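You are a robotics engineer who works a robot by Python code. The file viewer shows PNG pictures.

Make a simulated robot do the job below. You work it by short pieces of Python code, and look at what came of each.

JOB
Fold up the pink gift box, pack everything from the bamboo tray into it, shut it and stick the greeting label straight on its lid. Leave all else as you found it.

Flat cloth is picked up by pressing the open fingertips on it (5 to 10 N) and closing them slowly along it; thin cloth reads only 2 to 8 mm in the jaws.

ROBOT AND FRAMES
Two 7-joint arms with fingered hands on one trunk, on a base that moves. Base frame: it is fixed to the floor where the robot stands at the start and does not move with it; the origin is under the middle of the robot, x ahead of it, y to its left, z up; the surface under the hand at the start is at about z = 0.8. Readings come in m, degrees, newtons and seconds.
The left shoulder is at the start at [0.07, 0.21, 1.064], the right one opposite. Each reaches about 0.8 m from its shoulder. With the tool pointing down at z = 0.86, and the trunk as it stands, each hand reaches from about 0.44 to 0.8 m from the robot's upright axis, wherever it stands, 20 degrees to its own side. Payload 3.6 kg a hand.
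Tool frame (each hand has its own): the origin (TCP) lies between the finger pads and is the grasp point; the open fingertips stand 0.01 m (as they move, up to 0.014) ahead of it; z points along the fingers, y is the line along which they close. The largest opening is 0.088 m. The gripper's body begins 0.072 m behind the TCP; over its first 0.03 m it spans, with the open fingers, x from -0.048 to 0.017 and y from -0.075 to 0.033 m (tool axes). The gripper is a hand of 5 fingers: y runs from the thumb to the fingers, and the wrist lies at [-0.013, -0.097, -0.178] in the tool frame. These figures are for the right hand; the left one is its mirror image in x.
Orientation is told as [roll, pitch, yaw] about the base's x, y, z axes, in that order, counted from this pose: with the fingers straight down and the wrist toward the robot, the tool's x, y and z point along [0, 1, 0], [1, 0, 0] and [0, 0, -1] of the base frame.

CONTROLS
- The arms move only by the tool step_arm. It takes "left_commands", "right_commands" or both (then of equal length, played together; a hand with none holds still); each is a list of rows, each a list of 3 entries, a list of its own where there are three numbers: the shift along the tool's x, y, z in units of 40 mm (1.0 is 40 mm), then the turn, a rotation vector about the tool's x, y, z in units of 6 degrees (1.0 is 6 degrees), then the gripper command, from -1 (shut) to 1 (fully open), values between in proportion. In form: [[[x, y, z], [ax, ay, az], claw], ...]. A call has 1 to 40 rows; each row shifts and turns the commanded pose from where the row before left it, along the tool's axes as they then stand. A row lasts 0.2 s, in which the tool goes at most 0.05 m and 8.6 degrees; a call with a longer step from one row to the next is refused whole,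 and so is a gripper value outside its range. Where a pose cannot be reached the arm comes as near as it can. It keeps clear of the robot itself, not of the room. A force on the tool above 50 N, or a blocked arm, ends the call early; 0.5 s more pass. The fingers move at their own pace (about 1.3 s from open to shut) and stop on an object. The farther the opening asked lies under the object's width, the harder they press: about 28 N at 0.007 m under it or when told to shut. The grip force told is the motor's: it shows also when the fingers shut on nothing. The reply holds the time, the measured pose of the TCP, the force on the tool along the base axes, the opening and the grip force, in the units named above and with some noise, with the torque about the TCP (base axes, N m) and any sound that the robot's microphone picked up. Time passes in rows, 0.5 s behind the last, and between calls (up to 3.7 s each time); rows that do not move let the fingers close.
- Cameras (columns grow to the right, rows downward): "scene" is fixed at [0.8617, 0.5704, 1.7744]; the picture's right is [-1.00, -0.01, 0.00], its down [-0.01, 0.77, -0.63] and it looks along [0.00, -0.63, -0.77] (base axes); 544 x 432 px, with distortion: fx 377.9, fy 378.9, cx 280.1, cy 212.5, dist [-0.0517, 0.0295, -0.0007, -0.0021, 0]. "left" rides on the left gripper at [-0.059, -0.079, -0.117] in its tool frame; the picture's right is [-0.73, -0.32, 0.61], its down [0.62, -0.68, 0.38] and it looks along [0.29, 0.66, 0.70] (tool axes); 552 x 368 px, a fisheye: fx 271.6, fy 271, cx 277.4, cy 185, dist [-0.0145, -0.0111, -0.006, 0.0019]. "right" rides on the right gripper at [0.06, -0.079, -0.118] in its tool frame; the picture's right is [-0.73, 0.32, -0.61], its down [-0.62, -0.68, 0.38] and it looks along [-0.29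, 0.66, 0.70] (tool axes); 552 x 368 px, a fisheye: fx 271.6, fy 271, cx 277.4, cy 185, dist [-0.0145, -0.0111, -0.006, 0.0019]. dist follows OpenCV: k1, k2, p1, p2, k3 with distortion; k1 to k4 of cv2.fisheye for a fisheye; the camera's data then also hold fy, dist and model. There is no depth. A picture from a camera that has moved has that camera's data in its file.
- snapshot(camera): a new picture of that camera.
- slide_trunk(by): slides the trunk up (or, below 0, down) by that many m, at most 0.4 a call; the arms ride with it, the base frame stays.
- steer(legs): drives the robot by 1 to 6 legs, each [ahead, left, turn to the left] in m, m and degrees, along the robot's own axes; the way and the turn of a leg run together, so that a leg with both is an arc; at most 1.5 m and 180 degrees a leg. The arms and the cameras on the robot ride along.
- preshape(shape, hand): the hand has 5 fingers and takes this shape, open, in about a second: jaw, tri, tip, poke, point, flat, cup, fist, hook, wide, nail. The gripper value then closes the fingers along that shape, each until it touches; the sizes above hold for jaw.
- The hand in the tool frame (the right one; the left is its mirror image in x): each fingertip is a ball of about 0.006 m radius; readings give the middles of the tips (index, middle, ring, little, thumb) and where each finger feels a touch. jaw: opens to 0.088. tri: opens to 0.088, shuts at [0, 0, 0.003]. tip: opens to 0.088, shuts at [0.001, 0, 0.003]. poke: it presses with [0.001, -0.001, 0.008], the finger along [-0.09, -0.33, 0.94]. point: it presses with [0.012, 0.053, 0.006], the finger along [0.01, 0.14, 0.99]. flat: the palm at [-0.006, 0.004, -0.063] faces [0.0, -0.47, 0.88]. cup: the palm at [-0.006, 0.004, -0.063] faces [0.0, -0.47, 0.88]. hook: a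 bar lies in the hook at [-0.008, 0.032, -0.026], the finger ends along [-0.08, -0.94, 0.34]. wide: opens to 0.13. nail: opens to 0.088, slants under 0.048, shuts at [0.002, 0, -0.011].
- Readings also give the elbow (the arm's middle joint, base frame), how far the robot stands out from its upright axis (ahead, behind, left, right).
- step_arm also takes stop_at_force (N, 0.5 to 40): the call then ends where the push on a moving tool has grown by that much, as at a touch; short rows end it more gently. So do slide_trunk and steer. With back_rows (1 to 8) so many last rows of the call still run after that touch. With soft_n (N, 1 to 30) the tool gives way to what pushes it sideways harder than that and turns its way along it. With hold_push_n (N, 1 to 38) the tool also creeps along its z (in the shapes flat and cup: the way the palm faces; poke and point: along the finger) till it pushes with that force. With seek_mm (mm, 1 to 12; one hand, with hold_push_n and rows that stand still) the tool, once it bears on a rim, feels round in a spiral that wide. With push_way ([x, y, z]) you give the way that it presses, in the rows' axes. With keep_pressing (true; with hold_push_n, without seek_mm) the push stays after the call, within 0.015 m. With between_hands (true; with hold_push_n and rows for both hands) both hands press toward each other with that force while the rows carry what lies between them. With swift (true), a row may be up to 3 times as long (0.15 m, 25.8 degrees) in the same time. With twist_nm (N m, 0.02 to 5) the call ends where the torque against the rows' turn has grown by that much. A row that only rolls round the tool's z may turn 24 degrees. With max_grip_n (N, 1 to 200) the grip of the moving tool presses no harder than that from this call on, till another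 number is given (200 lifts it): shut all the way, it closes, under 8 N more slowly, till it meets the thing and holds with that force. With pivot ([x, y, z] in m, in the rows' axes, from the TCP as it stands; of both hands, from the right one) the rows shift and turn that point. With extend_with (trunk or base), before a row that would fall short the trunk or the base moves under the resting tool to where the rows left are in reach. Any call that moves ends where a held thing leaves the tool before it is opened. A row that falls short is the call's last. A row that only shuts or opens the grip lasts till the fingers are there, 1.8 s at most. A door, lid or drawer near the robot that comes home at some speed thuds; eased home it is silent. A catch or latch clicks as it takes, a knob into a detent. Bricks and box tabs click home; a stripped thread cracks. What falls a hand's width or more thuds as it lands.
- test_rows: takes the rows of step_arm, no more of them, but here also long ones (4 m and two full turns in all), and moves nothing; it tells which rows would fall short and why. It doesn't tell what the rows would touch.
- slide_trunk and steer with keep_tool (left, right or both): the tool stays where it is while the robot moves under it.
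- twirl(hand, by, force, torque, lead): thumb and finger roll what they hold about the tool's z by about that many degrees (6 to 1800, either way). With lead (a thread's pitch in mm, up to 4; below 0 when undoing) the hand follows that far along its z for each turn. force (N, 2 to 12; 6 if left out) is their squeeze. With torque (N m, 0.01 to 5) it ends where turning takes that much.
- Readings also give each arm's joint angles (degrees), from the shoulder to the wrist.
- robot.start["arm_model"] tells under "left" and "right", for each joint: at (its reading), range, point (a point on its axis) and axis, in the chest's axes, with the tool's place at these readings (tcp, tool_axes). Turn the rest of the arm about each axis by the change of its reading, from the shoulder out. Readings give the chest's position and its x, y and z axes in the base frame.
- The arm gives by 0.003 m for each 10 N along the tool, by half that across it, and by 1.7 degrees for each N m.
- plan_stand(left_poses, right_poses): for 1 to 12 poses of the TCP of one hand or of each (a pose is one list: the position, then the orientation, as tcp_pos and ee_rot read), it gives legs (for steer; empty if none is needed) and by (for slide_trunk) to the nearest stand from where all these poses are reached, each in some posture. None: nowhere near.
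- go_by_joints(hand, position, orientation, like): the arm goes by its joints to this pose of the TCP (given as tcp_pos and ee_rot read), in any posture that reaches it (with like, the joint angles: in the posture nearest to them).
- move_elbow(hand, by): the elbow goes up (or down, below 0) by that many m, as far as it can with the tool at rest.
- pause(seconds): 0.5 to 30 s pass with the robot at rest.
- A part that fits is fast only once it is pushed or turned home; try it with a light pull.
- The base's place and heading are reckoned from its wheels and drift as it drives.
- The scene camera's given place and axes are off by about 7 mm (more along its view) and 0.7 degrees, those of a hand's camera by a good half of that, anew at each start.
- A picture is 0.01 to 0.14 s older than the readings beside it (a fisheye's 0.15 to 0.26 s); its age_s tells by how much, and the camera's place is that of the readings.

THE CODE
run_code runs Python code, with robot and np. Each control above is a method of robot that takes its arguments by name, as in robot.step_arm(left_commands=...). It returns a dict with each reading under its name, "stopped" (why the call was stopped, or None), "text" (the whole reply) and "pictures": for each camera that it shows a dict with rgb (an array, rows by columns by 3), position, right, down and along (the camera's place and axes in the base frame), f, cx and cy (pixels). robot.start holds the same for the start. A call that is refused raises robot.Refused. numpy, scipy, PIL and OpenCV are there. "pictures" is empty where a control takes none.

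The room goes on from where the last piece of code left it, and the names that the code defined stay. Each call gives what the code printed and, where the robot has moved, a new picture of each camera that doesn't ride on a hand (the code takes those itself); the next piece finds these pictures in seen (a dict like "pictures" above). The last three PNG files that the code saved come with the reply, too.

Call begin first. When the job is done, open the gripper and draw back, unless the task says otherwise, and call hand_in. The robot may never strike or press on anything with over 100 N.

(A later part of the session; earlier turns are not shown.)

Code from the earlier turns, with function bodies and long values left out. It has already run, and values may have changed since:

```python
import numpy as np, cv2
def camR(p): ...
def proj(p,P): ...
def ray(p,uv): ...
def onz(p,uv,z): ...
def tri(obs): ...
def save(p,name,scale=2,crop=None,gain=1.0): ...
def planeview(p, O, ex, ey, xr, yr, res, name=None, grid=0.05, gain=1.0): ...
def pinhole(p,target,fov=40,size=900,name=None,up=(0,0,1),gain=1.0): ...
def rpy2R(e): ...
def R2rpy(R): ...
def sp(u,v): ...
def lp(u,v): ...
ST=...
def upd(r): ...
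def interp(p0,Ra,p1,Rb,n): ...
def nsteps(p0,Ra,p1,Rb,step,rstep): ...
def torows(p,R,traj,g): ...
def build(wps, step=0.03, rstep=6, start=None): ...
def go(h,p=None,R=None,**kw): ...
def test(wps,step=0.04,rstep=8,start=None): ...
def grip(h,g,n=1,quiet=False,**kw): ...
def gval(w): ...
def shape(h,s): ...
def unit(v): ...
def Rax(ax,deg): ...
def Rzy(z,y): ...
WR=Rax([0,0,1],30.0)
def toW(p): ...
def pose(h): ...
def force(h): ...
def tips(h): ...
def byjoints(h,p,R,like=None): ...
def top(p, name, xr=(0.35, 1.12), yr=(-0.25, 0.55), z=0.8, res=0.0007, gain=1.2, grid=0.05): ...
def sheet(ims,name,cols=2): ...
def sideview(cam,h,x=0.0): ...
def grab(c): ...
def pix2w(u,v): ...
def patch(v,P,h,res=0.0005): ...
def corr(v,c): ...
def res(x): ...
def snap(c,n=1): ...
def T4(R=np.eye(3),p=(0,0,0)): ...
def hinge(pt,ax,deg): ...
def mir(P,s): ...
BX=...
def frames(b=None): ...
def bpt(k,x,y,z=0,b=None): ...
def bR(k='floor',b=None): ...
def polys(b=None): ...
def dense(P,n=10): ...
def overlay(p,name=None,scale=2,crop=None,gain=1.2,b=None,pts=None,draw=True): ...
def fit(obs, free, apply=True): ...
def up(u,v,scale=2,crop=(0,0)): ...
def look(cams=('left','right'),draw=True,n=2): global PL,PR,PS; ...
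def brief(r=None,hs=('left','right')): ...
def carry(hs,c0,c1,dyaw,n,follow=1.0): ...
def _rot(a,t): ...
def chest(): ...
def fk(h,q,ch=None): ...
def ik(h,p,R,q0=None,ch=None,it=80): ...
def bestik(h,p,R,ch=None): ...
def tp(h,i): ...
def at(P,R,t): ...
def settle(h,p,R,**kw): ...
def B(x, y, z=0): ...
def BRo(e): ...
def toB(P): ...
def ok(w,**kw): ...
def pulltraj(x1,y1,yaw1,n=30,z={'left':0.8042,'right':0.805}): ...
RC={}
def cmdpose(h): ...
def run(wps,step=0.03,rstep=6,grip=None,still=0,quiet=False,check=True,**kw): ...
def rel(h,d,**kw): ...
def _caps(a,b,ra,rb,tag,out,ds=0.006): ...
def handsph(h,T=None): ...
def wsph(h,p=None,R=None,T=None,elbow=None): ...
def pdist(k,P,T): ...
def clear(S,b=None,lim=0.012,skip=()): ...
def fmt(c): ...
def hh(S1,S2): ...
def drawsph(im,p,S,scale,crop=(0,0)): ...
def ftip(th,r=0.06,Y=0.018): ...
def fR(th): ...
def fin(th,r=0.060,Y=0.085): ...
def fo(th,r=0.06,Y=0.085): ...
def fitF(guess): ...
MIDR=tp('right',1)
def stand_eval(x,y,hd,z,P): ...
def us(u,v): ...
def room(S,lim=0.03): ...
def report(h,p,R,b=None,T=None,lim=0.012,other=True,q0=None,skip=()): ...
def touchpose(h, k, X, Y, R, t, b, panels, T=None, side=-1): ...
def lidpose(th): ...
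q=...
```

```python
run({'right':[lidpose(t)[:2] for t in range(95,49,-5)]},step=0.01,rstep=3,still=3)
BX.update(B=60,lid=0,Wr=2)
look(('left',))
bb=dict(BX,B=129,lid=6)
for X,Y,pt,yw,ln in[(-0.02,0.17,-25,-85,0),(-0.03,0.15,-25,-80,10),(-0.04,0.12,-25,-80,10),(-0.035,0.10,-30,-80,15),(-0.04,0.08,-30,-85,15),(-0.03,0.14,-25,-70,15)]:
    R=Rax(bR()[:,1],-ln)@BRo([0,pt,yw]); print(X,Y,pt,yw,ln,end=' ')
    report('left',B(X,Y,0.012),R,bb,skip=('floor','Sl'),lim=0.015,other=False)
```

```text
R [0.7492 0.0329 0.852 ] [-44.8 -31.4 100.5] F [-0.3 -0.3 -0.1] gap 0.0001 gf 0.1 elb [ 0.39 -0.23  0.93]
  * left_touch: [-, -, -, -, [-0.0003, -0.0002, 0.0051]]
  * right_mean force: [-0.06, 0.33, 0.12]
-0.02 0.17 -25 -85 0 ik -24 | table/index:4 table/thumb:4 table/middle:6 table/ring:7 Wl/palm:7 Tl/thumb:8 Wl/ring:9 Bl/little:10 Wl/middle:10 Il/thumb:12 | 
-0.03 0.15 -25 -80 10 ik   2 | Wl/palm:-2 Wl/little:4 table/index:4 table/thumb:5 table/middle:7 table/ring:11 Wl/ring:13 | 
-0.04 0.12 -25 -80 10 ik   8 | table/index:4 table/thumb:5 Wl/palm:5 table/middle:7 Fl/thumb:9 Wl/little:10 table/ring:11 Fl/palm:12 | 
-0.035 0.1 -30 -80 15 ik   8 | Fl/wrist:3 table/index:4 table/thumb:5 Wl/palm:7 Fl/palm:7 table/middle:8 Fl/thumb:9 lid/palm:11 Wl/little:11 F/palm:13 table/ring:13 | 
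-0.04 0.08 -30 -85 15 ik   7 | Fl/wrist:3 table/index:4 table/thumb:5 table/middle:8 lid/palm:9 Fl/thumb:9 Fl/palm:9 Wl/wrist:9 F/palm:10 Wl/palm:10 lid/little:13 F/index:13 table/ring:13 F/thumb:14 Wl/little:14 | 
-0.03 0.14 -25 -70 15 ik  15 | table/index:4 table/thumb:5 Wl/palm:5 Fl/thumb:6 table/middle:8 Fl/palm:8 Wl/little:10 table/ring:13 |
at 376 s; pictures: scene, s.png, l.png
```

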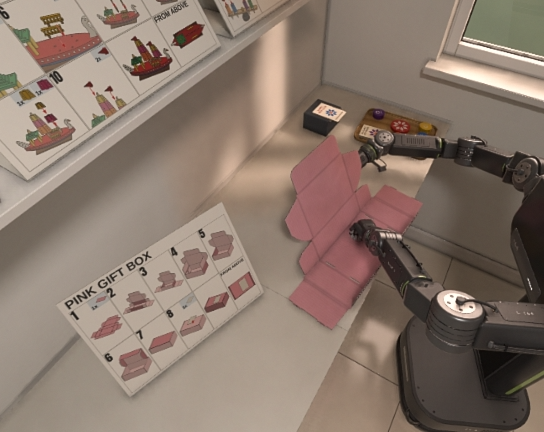

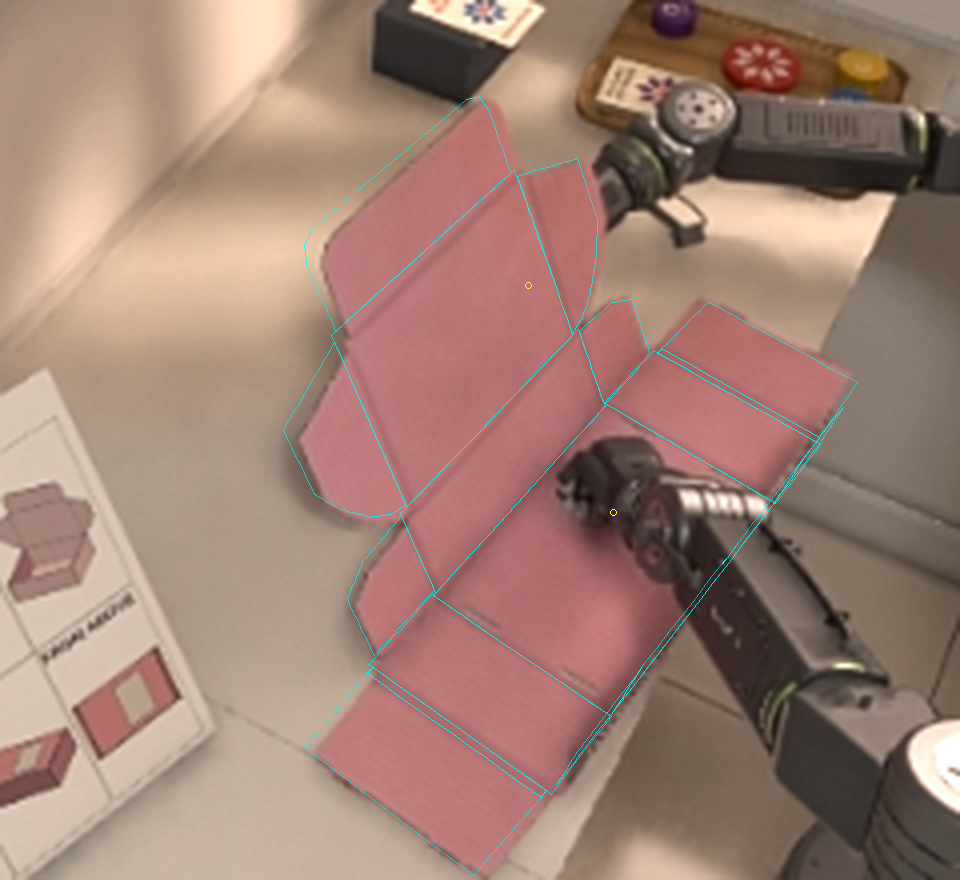

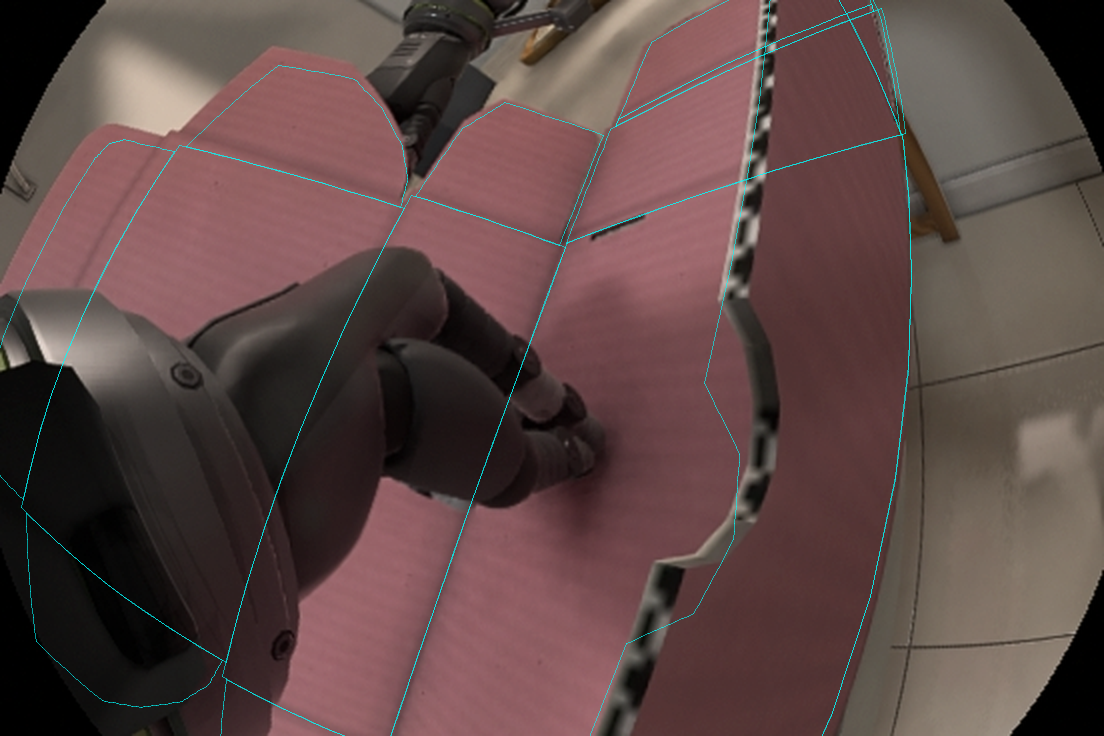

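```python
Rl=Rax(bR()[:,1],-14)@BRo([0,-25,-70]); Ph=B(-0.03,0.108,0.012)
report('left',Ph,Rl,bb,skip=('floor','Sl'),other=False)
rel('left',[0,0,0.02],step=0.01,quiet=True)
run({'left':[(B(-0.005,0.05,0.04),Rax(bR()[:,1],-12)@BRo([0,-12,-60])),(Ph+[0,0,0.02],Rl),(Ph+[0,0,0.005],Rl)]},step=0.012,still=1)
go('left',still=8,hold_push_n=13,push_way=(Rl.T@[0,0,-1.]).tolist()); print(toB(tips('left')))
def lidpose2(th):
    b=dict(BX,B=th,lid=np.interp(th,[60,100],[0,4]),Wr=2)
    R=Rax(bR()[:,1],-(th*0.85-5))@BRo([0,-46,88])
    p,off=touchpose('right','lid',0.205,-0.06,R,MIDR,b,['lid','Wr','B','Br']); return p,R,b,off
def wallpose(th):
    b=dict(BX,B=th,lid=0); R=BRo([0,-8,112]); R=Rax(Rax([0,0,1],BX['yaw']+112)[:,0],15)@R
    p,off=touchpose('right','B',0.137,-0.06,R,MIDR,b,['lid','Wr','B','Br']); return p,R,b,off
for f in(lidpose2,wallpose):
    q=None
    for th in(62,80,100,115,129):
        p,R,b,off=f(th); print(th,'off %.0f'%(off*1000),end=' '); q=report('right',p,R,b,q0=q)
```

```text
ik  19 | Fl/wrist:1 Fl/palm:2 table/index:4 Wl/palm:5 table/thumb:5 Fl/thumb:7 table/middle:8 Wl/little:9 | 
  L [0.56   0.3371 0.8175] [ 15. -29. -86.] F [-0.8  0.7 -0.7] gap 0.0 gf 9.8 elb [0.23 0.57 0.96]
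  L [0.5591 0.3383 0.8114] [ 15.3 -29.2 -85.9] F [-0.5  2.7 14.7] gap 0.0 gf 10.2 elb [0.23 0.57 0.95]
  * left_mean force: [-0.17, 3.07, 10.07]
  * left_touch: [[-0.0075, 0.0047, 0.0072], -, -, -, [-0.0008, 0.0023, 0.005]]
[[-0.035   0.1025  0.0083]
 [-0.0219  0.1078  0.0135]
 [-0.009   0.1147  0.0176]
 [-0.0017  0.1238  0.0304]
 [-0.0297  0.1081  0.0118]]
62 off 12 ik  18 | table/camera:-4 lid/index:0 Wr/index:4 lid/thumb:6 B/thumb:6 lid/middle:7 Wr/thumb:9 Wr/palm:10 | index-ring:225
80 off 13 ik  19 | lid/index:0 Wr/index:4 lid/thumb:4 B/thumb:4 Wr/thumb:7 lid/middle:9 Wr/palm:11 | index-middle:208
100 off 15 ik  19 | lid/index:0 lid/thumb:2 B/thumb:2 Wr/index:3 Wr/thumb:5 lid/middle:10 Wr/palm:10 Br/thumb:11 | index-middle:187
115 off 15 ik  18 | lid/index:0 lid/thumb:0 B/thumb:1 Wr/index:3 Wr/thumb:4 Wr/palm:10 Br/thumb:10 lid/middle:11 | middle-middle:172
129 off 17 ik   7 | lid/thumb:0 B/thumb:1 lid/index:1 Wr/index:4 Wr/thumb:4 Br/thumb:10 Wr/palm:11 lid/middle:12 | middle-middle:159
62 off 36 ik  -4 | B/thumb:0 lid/thumb:1 Br/thumb:2 Wr/thumb:2 | middle-ring:213
80 off 30 ik   0 | Wr/thumb:0 lid/thumb:0 B/thumb:1 Br/thumb:4 B/index:9 | middle-ring:202
100 off 20 ik   2 | Wr/thumb:0 lid/thumb:0 B/index:3 B/thumb:5 lid/index:6 Br/thumb:8 | middle-middle:185
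115 off 14 ik   6 | B/index:0 Wr/thumb:3 lid/thumb:3 lid/index:3 B/middle:7 B/thumb:9 Br/thumb:10 | middle-middle:173
129 off 11 ik   8 | B/index:0 lid/index:2 B/middle:3 Wr/thumb:7 lid/thumb:7 B/thumb:12 | middle-middle:165
at 383 s; pictures: scene
```

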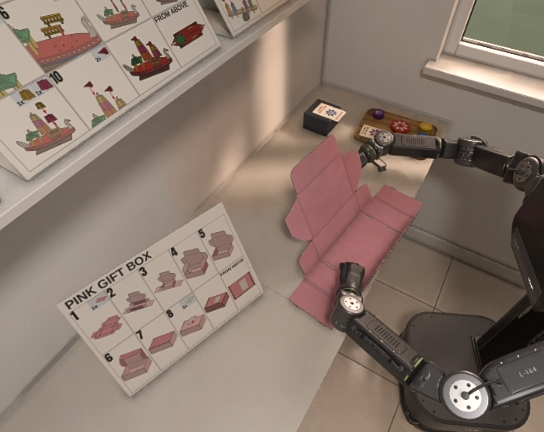

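```python
def blend(th):
    s=np.clip((th-60)/30,0,1); a=lidpose(th); b=lidpose2(th); p,R=interp(a[0],a[1],b[0],b[1],100)[max(0,int(s*100)-1)]; return p,R
for th in(60,70,80,90): report('right',*blend(th),dict(BX,B=th,lid=3))
run({'right':[blend(t) for t in range(55,101,5)]},step=0.007,rstep=2.5,still=3); print(force('left'))
run({'right':[blend(t) for t in(105,110,115,120,125)]},step=0.005,rstep=2.5,still=5); print(force('left'))
BX.update(B=125,lid=4,Wr=2)
look()
```

```text
ik  28 | Wr/index:-6 Wr/thumb:-4 lid/index:-3 Wr/palm:1 Wr/middle:4 lid/middle:6 Wr/ring:8 | index-middle:262
ik  26 | lid/index:-3 Wr/index:-2 Wr/thumb:-1 Wr/palm:1 lid/middle:8 Wr/middle:8 lid/thumb:10 B/thumb:12 | index-middle:241
ik  23 | lid/index:-1 Wr/index:0 Wr/thumb:1 lid/thumb:2 B/thumb:5 Wr/palm:6 Br/thumb:7 lid/middle:10 Wr/middle:11 | index-middle:219
ik  20 | lid/index:0 lid/thumb:3 B/thumb:3 Wr/index:3 Wr/thumb:6 lid/middle:9 Wr/palm:10 | index-middle:197
  R [0.6923 0.095  0.9071] [-84.5  -8.7 126.1] F [0.8 0.4 1. ] gap 0.0001 gf 0.0 elb [ 0.34 -0.22  0.88]
  * left_touch: [-, -, -, -, [0.0014, 0.0027, 0.0042]]
  * right_mean force: [0.72, -1.11, 0.16]
  * right_touch: [[0.011, 0.0746, -0.0352], -, -, -, -]
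[-1.9928  1.8517 12.9   ]
  R [0.645  0.102  0.9194] [-99.3   6.9 126.6] F [ 2.2 -1.3  1.2] gap 0.0001 gf 0.0 elb [ 0.3  -0.19  0.84]
  * right_mean force: [1.23, -2.21, 1.01]
  * right_touch: [-, -, -, -, [0.0409, 0.0535, -0.0414]]
[-1.0902  2.4883 13.6   ]
at 393 s; pictures: scene, s.png, l.png, r.png
```

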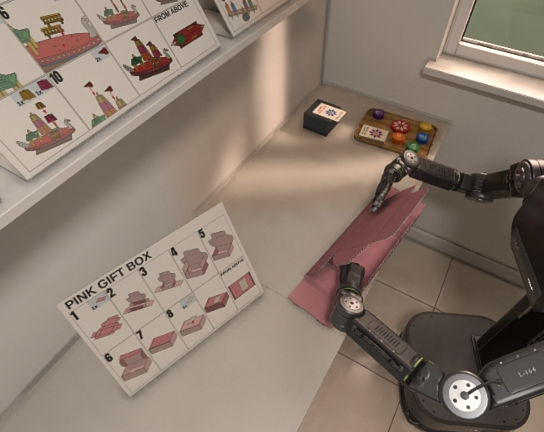

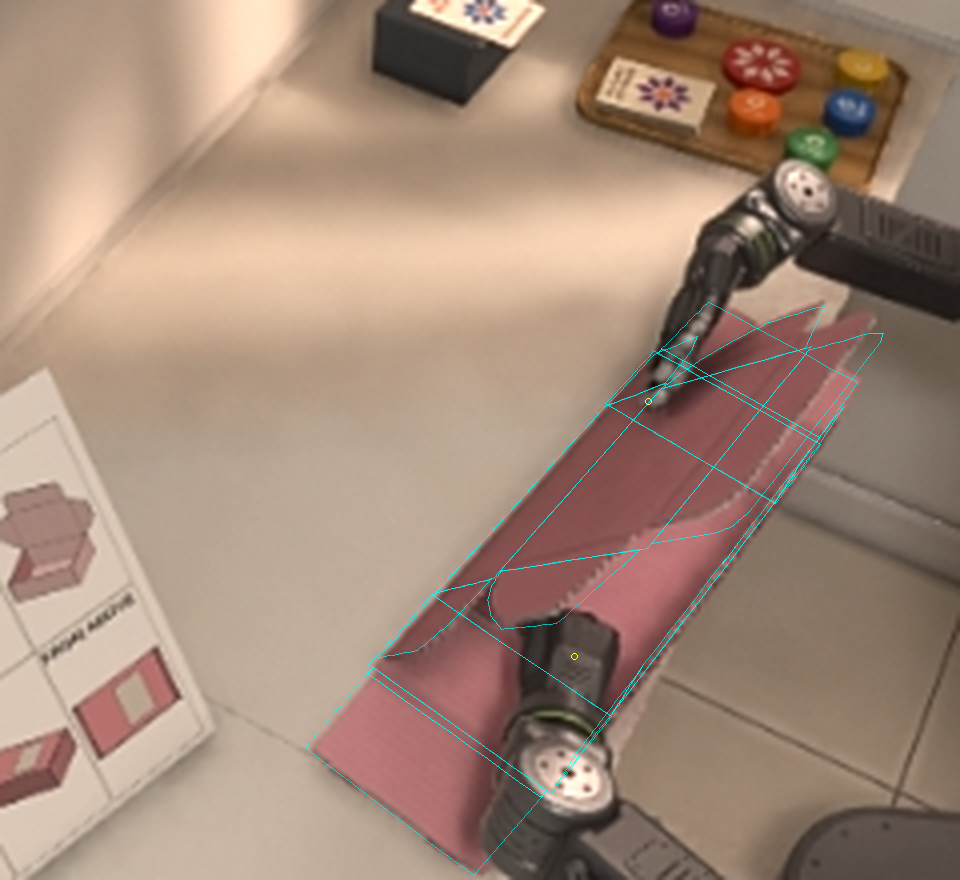

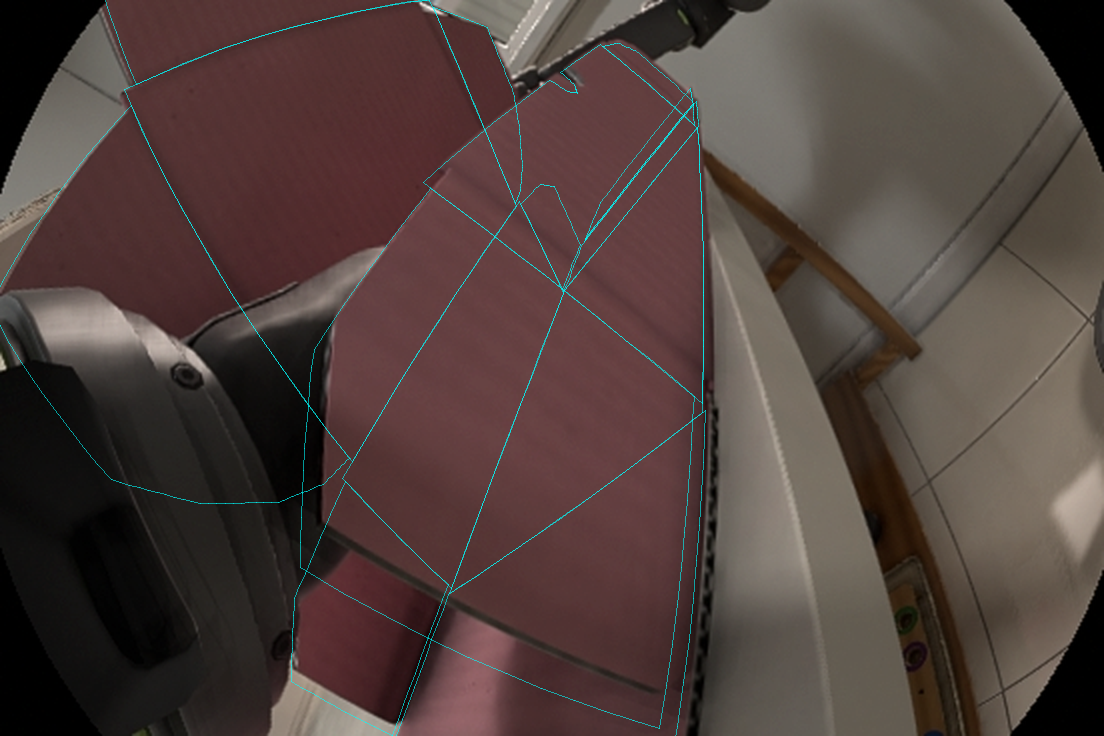

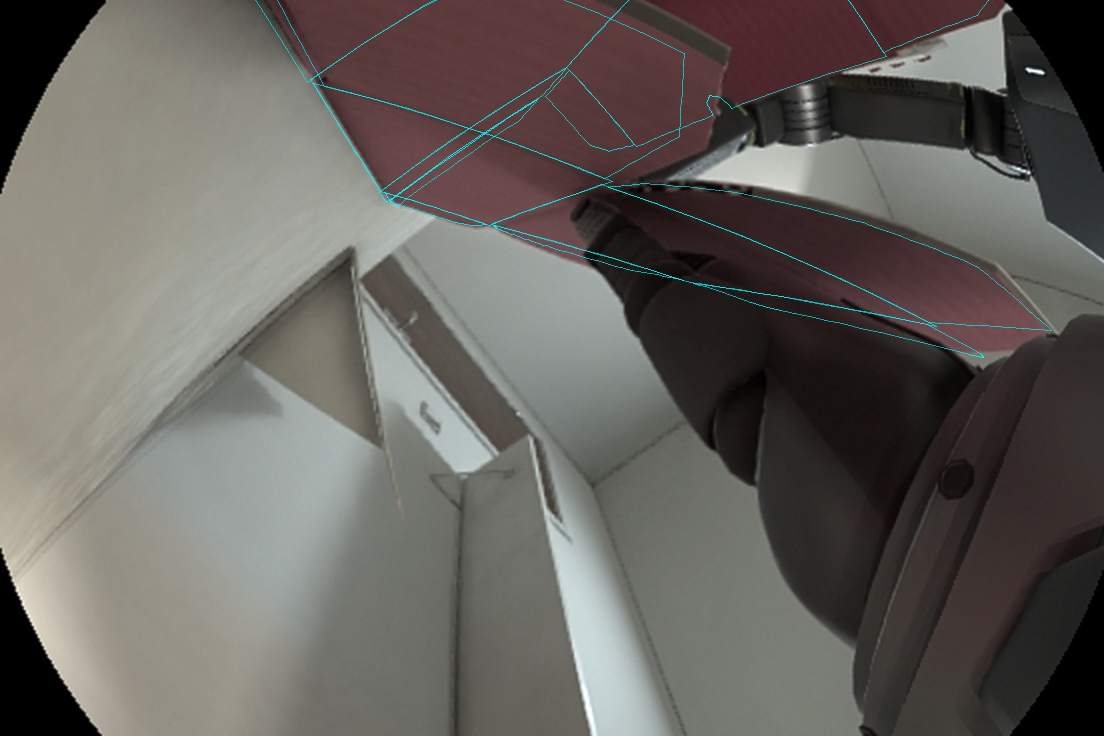

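```python
run({'right':[blend(t) for t in range(120,74,-5)]},step=0.008,rstep=3,still=4)
BX.update(B=90,lid=1,Wr=1)
look()
```

```text
R [0.7245 0.0632 0.8842] [-66.1 -23.4 115.7] F [-0.1 -0.5  0.3] gap 0.0001 gf 0.0 elb [ 0.36 -0.21  0.88]
  * right_mean force: [0.01, -0.03, -0.07]
at 399 s; pictures: scene, s.png, l.png, r.png
```

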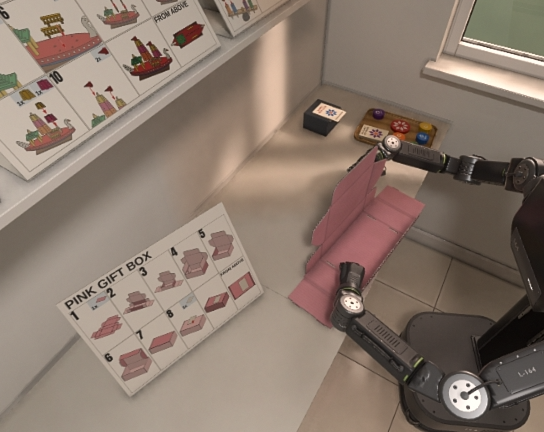

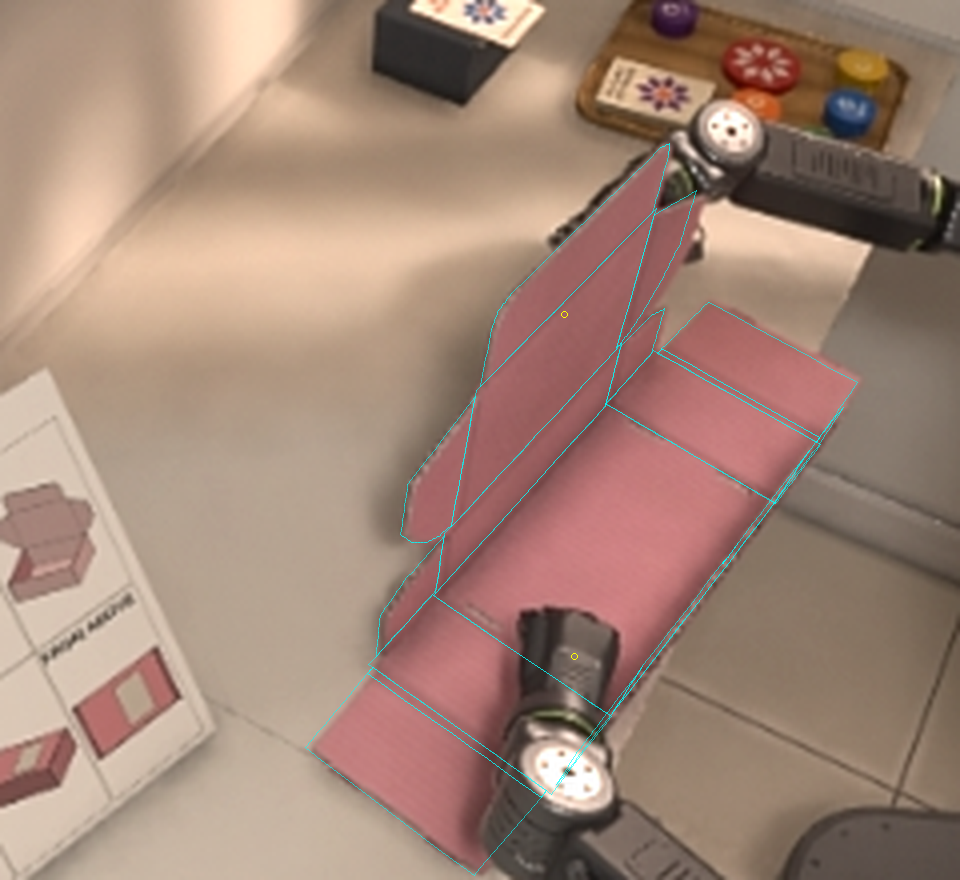

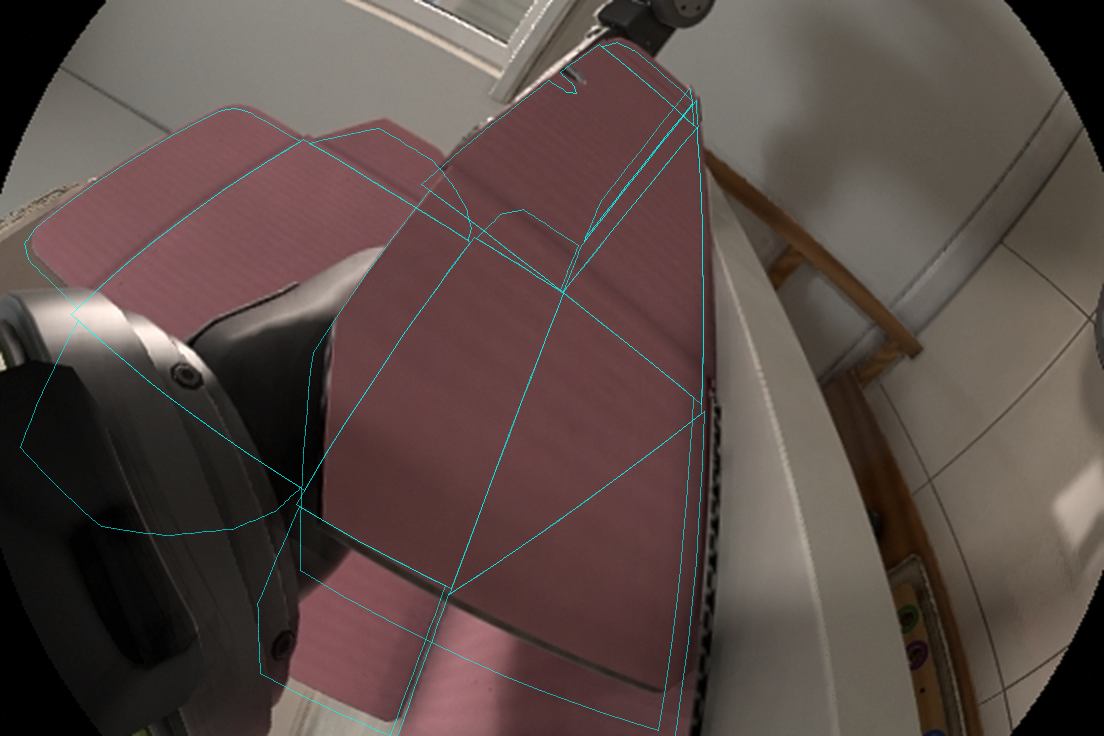

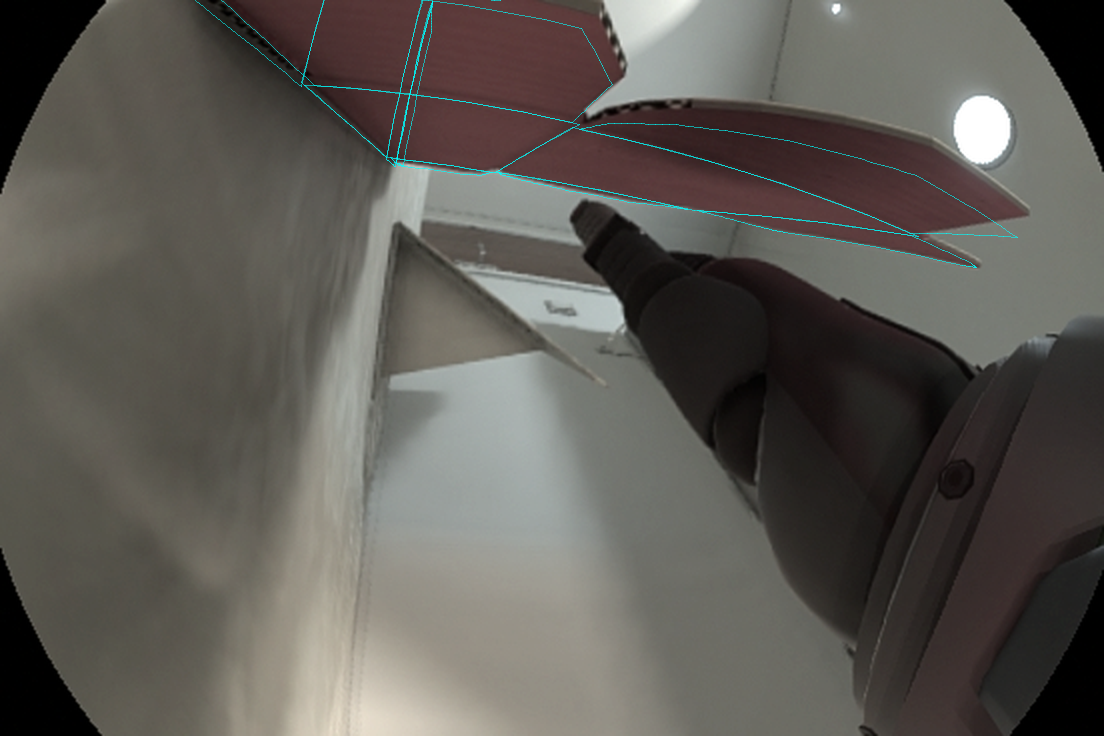

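```python
BX.update(x=0.5712,Wr=5,Br=2)
def earpose(h,k,ang,R,t,r=0.056,zc=0.042,T=None):
    b=dict(BX); b[k]=ang; sx=1 if k[0]=='B' else -1; sy=1 if k[1]=='l' else -1
    p,off=touchpose(h,k,sx*(0.079+zc),sy*(0.12+r),R,t,b,[k],T); return p,R,b,off
def Rbr(a): return BRo([0,np.interp(a,[0,60,130],[-16,-12,-10]),np.interp(a,[0,40,90,130],[108,105,85,68])])
q=None
for a in(0,20,40,60,80,100,115,130):
    p,R,b,off=earpose('right','Br',a,Rbr(a),MIDR,r=np.interp(a,[0,60],[0.045,0.054])); print(a,'off %.0f'%(off*1000),end=' '); q=report('right',p,R,b,q0=q)
```

```text
0 off 20 ik   6 | Br/index:0 | middle-middle:280
20 off 14 ik  12 | Br/index:0 Br/middle:9 | middle-middle:276
40 off 7 ik  20 | Br/index:0 Br/middle:2 | middle-middle:262
60 off 6 ik  21 | Br/middle:0 Br/index:3 | middle-middle:247
80 off 6 ik  27 | Br/middle:0 Br/index:7 | middle-middle:228
100 off 6 ik  19 | Br/middle:0 Br/ring:9 Br/index:11 | middle-middle:210
115 off 6 ik  15 | Br/middle:0 Br/ring:6 | middle-middle:197
130 off 6 ik  11 | Br/middle:0 Br/ring:3 | index-middle:184
at 399 s; pictures: none, as the robot has not moved
```

```python
def sweep(h,wps,b=None,T=None,lim=0.012,skip=(),start=None):
    st,tr=build({h:wps},0.015,6,{h:start or pose(h)}); q=None; worst={}; mm=999; o=wsph('right' if h=='left' else 'left'); hm=(999,'')
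    for p,R in tr[h]:
        q,err,m,el=ik(h,p,R,q,it=16); mm=min(mm,m if err<0.003 else -1000*err); S=wsph(h,p,R,T,el)
        for k,v in {**clear(S,b,lim,skip),**room(S)}.items(): worst[k]=min(v,worst.get(k,1))
        s=hh(S,o); hm=min(hm,(float(s.split(':')[1]),s))
    print('sweep ik %.0f |'%mm,fmt(worst),'|',hm[1]); return worst
E=lambda a: earpose('right','Br',a,Rbr(a),MIDR,r=np.interp(a,[0,60],[0.045,0.054]))[:2]
p0,R0_=E(0); p0=p0+bR()[:,0]*0.015
pc,Rc=pose('right')
mid=interp(pc,Rc,p0,R0_,2)[0]; mid=(mid[0]+[0.005,0,0.015],mid[1])
w=[mid,(p0,R0_)]
sweep('right',w)
```

```text
sweep ik 3 |  | index-middle:237
at 399 s; pictures: none, as the robot has not moved
```

```python
run({'right':w},step=0.015,rstep=4)
run({'right':[E(a) for a in(0,15,30,45,60,75,90,105,118,128)]},step=0.006,rstep=3,still=4)
BX['Br']=128
look()
```

```text
R [ 0.6617 -0.0378  0.8028] [  0.1 -15.9  99.1] F [ 0.  -0.4 -0.3] gap 0.0001 gf 0.0 elb [ 0.41 -0.23  0.98]
  * left_touch: [[-0.0067, 0.0056, 0.0064], -, -, -, -]
  R [0.5381 0.0607 0.8103] [ -0.3 -10.4  59.8] F [-1.3 -0.1  0.5] gap 0.0808 gf 0.0 elb [ 0.41 -0.23  1.2 ]
  * left_touch: [[-0.0073, 0.0054, 0.006], -, -, -, -]
  * right_mean force: [-0.83, -0.3, 0.17]
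  * right_touch: [-, [-0.0123, 0.0963, -0.0148], -, -, -]
at 412 s; pictures: scene, s.png, l.png, r.png
```

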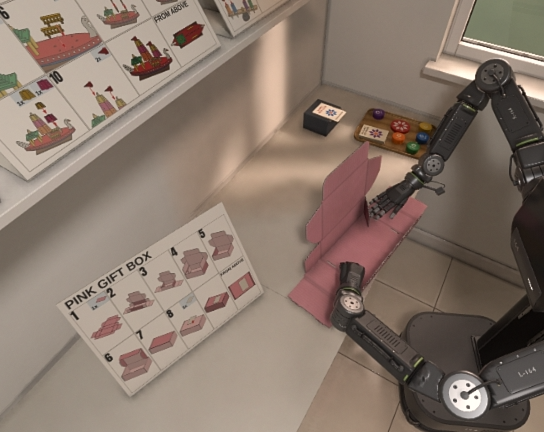

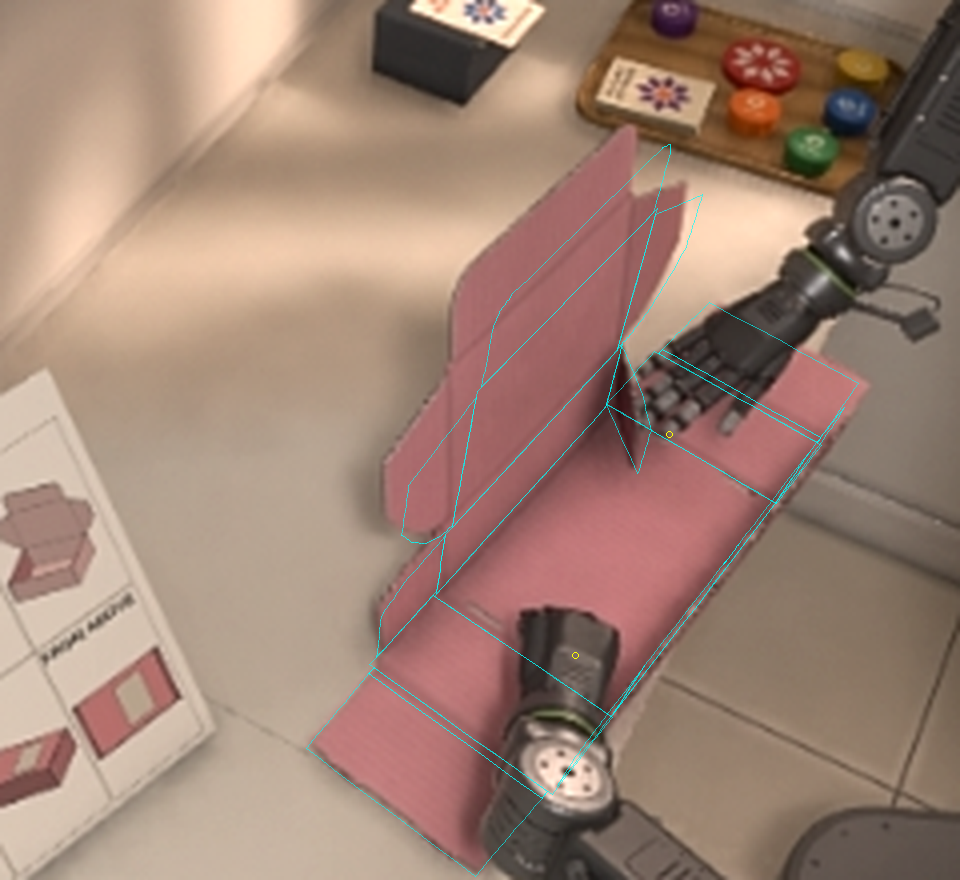

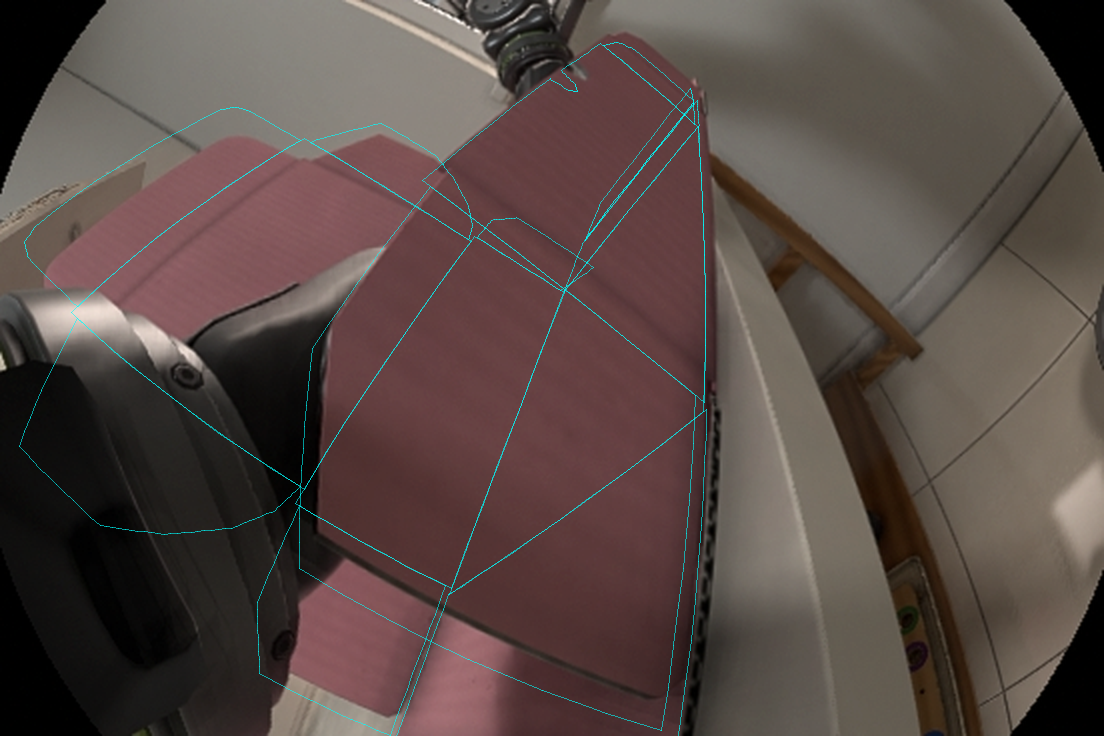

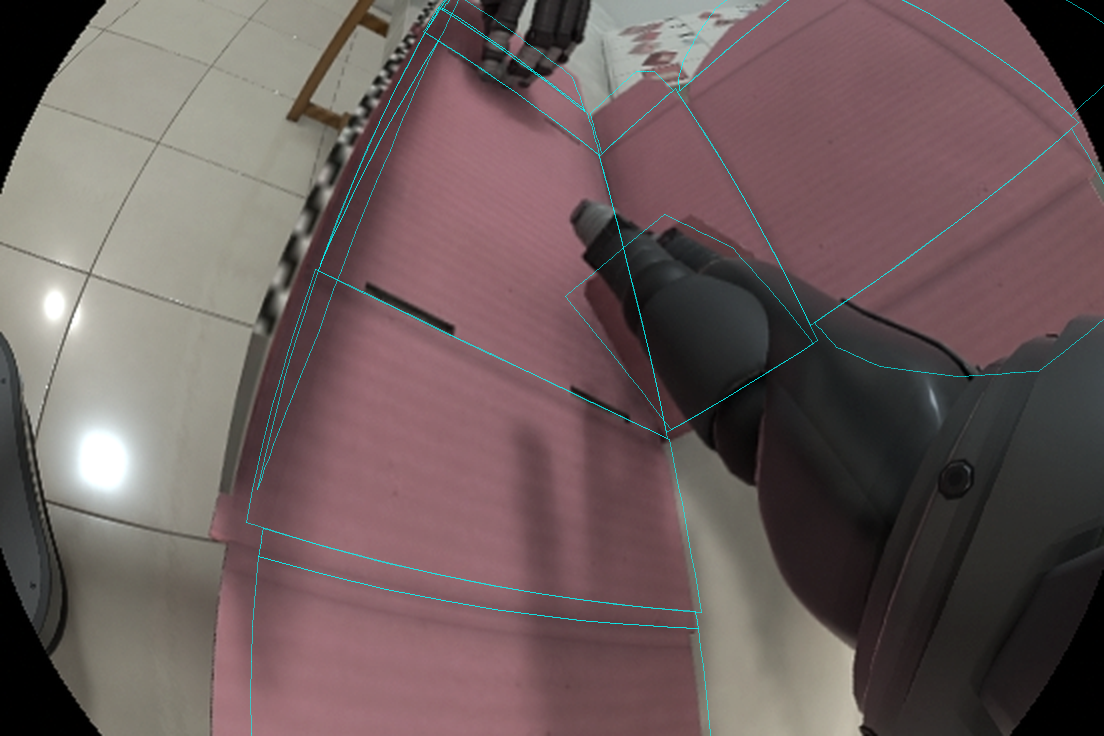

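```python
run({'right':[E(a) for a in(115,100,85)]+[(B(0.0,-0.26,0.05),BRo([0,-12,75]))]},step=0.008,rstep=3,still=3)
BX.update(Br=90,B=85)
look(('right',))
```

```text
R [ 0.5305 -0.0319  0.8501] [ -0.1 -11.9  66. ] F [ 0.4 -0.5  0.5] gap 0.0808 gf 0.1 elb [ 0.29 -0.31  1.17]
  * left_touch: [[-0.0067, 0.0053, 0.0057], -, -, -, -]
  * right_mean force: [-0.26, -0.49, 0.42]
at 415 s; pictures: scene, s.png, r.png
```

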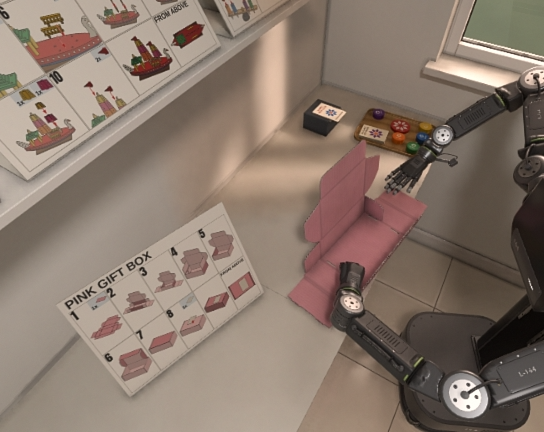

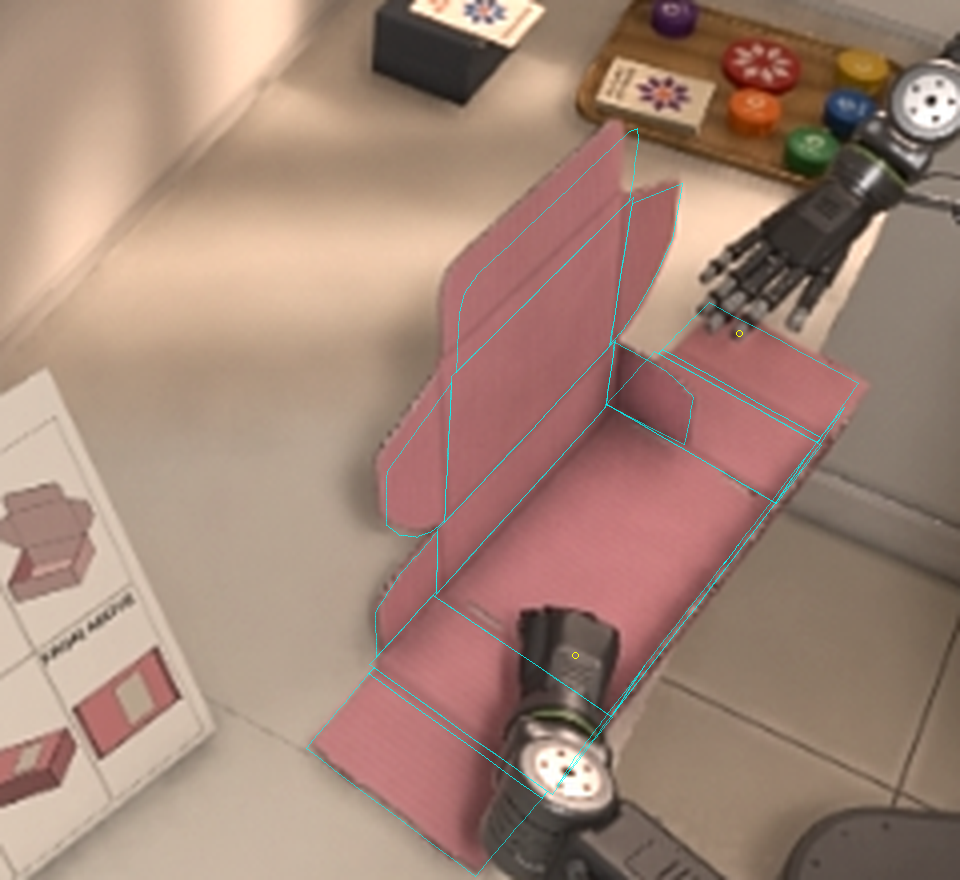

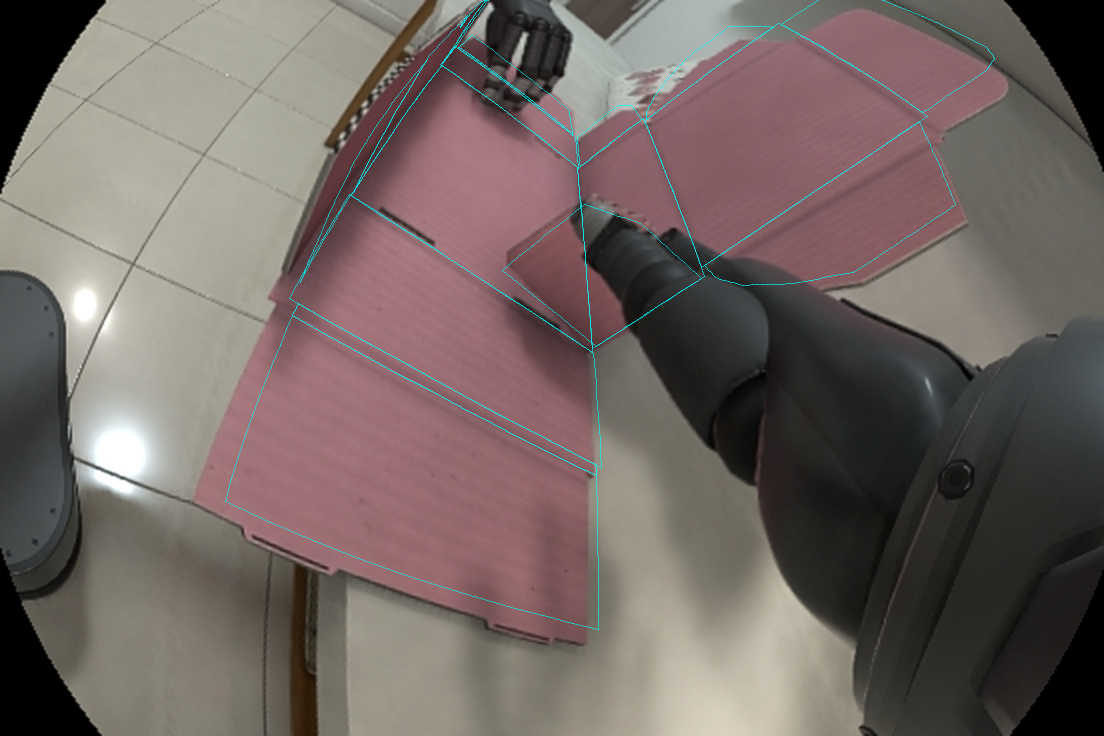

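```python
BX.update(Br=93,B=82.5,lid=-1)
JAWO={'right':np.array([[0.005,0.049,0.002],[-0.009,0.05,0.003],[-0.023,0.05,0],[-0.036,0.048,-0.016],[0,-0.05,0.001]])}
JAWS={'right':np.array([[0.005,0.006,0.003],[-0.009,0.006,0.003],[-0.023,0.006,0],[-0.036,0.008,-0.01],[0,-0.007,0.003]])}
for D in(JAWO,JAWS): D['left']=D['right']*[-1,1,1]
P=[('right',*at(B(-0.095,-0.03,0.06),BRo([0,-12,30]),MIDR)),('right',*at(B(-0.045,-0.03,0.05),BRo([0,-6,30]),MIDR)),
   ('right',*at(B(-0.095,-0.175,0.042),BRo([0,-12,35]),MIDR)),('right',*at(B(-0.035,-0.085,0.042),BRo([0,-6,105]),MIDR)),
   ('right',*at(B(-0.055,-0.255,-0.012),BRo([0,-33,50]),MIDR)),
   ('right',*at(B(0,-0.132,0.135),BRo([0,-55,90]),JAWO['right'][1])),('right',B(0,-0.12,0.03),BRo([0,0,90])),
   ('left',B(0.012,0,0.013),BRo([0,-4,-60])),('left',B(0,0.03,0.013),BRo([0,-8,-60]))]
for s in[(0.064,0.142,25,1.08),(0.0,0.11,25,1.10),(-0.02,0.14,15,1.10),(-0.02,0.16,10,1.12),(-0.04,0.12,15,1.12)]: stand_eval(*s,P)
```

```text
(0.064, 0.142, 25, 1.08)   -57   -38  -141    24    16    27    23    28    30
(0.0, 0.11, 25, 1.1)     0     2   -88    38    22    38    38    11    19
(-0.02, 0.14, 15, 1.1)     0     8   -39    33    28    33    33    25    32
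(-0.02, 0.16, 10, 1.12)     1     9    -6    31    35    29    34    31    37
(-0.04, 0.12, 15, 1.12)     2     9     0    34    33    32    33     9    26
at 415 s; pictures: none, as the robot has not moved
```

```python
PT={'right':np.array([[0.0115,0.0538,0.0001],[-0.0076,-0.006,-0.0474],[-0.0214,-0.0082,-0.0533],[-0.0311,-0.0084,-0.0554],[0.0153,0.0256,-0.0233]])}; PT['left']=PT['right']*[-1,1,1]
P[0]=('right',*at(B(-0.098,-0.05,0.06),BRo([0,-8,25]),PT['right'][0])); P[1]=('right',*at(B(-0.045,-0.05,0.05),BRo([0,-12,25]),PT['right'][0]))
P[2]=('right',*at(B(-0.098,-0.175,0.045),BRo([0,-8,40]),PT['right'][0])); P[3]=('right',*at(B(-0.035,-0.085,0.045),BRo([0,-8,110]),PT['right'][0]))
for s in[(0.064,0.142,25,1.08),(0.0,0.11,25,1.10),(-0.02,0.14,15,1.10),(-0.02,0.16,10,1.12),(0,0.17,8,1.12)]: stand_eval(*s,P)
```

```text
(0.064, 0.142, 25, 1.08)   -66   -41  -130    30    16    27    23    28    30
(0.0, 0.11, 25, 1.1)     0     0   -64    33    22    38    38    11    19
(-0.02, 0.14, 15, 1.1)     4     5   -10    28    28    33    33    25    32
(-0.02, 0.16, 10, 1.12)     5     8     3    26    35    29    34    31    37
(0, 0.17, 8, 1.12)     4     6     1    27    34    29    33    32    34
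at 415 s; pictures: none, as the robot has not moved
```

```python
for s in[(-0.06,0.15,5,1.15),(-0.06,0.2,0,1.15),(-0.08,0.15,5,1.12),(-0.05,0.2,-5,1.15),(-0.07,0.22,0,1.12)]: stand_eval(*s,P)
```

```text
(-0.06, 0.15, 5, 1.15)    10    15    17    16    48    20    36    29    35
(-0.06, 0.2, 0, 1.15)    13    20    21     7    55     9    31    34    38
(-0.08, 0.15, 5, 1.12)    12    17    19    10    45    19    31    -2    27
(-0.05, 0.2, -5, 1.15)    14    21    23     2    56     8    29    35    37
(-0.07, 0.22, 0, 1.12)    15    22    21     2    53     7    26    31    38
at 415 s; pictures: none, as the robot has not moved
```

```python
pl_,Rl=pose('left')
w=[(pl_+[0.006,0,0.03],Rl),(pl_+[0.0,0.0,0.11],BRo([0,-20,-55])),([0.52,0.36,0.98],rpy2R([0,-15,-25]))]
sweep('left',w,skip=('floor','Sl'))
run({'left':w},step=0.015)
run({'right':[([0.53,-0.04,0.98],rpy2R([0,-12,45]))]})
def drive_to(x,y,hd,z=None):
    cp,cR=chest(); h0=ST['robot x, y, heading'][2]+30; b=WR@np.r_[ST['robot x, y, heading'][:2],0]
    d=Rax([0,0,1],-h0)@(np.array([x,y,0])-b); legs=[]
    if np.hypot(d[0],d[1])>0.004: legs.append([float(d[0]),float(d[1]),0])
    if abs(hd-h0)>0.7: legs.append([0,0,float(hd-h0)])
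    if z is not None and z>cp[2]+0.005: upd(robot.slide_trunk(by=float(z-cp[2])))
    if legs: r=upd(robot.steer(legs=legs)); print(r['stopped'])
    if z is not None and z<cp[2]-0.005: upd(robot.slide_trunk(by=float(z-cp[2])))
    RC.clear(); brief(); print(chest()[0],ST['robot x, y, heading'][2]+30)
drive_to(-0.05,0.16,5,1.135)
shape('right','point')
run({'left':[([0.50,0.32,0.97],rpy2R([0,-8,-35]))],'right':[([0.44,0.02,0.96],rpy2R([0,-8,25]))]},still=3)
look()
```

```text
sweep ik 19 | Fl/wrist:8 Fl/palm:9 Fl/thumb:10 | index-index:271
  L [0.5204 0.3593 0.9824] [  0.1 -14.8 -25. ] F [0.6 0.7 0.3] gap 0.0 gf 9.9 elb [0.18 0.62 1.15]
  R [ 0.5314 -0.0392  0.98  ] [ -0.1 -11.9  44.9] F [ 0.6 -0.  -0.1] gap 0.0808 gf 0.0 elb [ 0.21 -0.28  1.25]
None
  L [0.4531 0.2063 1.0397] [  0.1 -14.9 -45.4] F [-0.3  0.7 -0.4] gap 0.0 gf 10.1 elb [0.23 0.57 1.22]
  R [ 0.3274 -0.1732  1.0378] [  0.  -11.7  24.8] F [ 0.3 -0.6  0.5] gap 0.0808 gf 0.0 elb [-0.05 -0.29  1.31]
[-0.0497  0.1566  1.1351] 4.899999999999999
  L [0.4999 0.3209 0.9692] [ -0.4  -7.8 -34.8] F [-0.   0.8  0. ] gap 0.0 gf 9.6 elb [0.2  0.6  1.18]
  R [0.4433 0.0196 0.9588] [-0.3 -8.3 24.9] F [ 0.3 -0.2 -0.5] gap 0.0001 gf 0.1 elb [ 0.2  -0.3   1.07]
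  * left_mean force: [0.14, -0.05, 0.01]
  * right_mean force: [0.2, -0.06, -0.07]
at 433 s; pictures: scene, s.png, l.png, r.png
```

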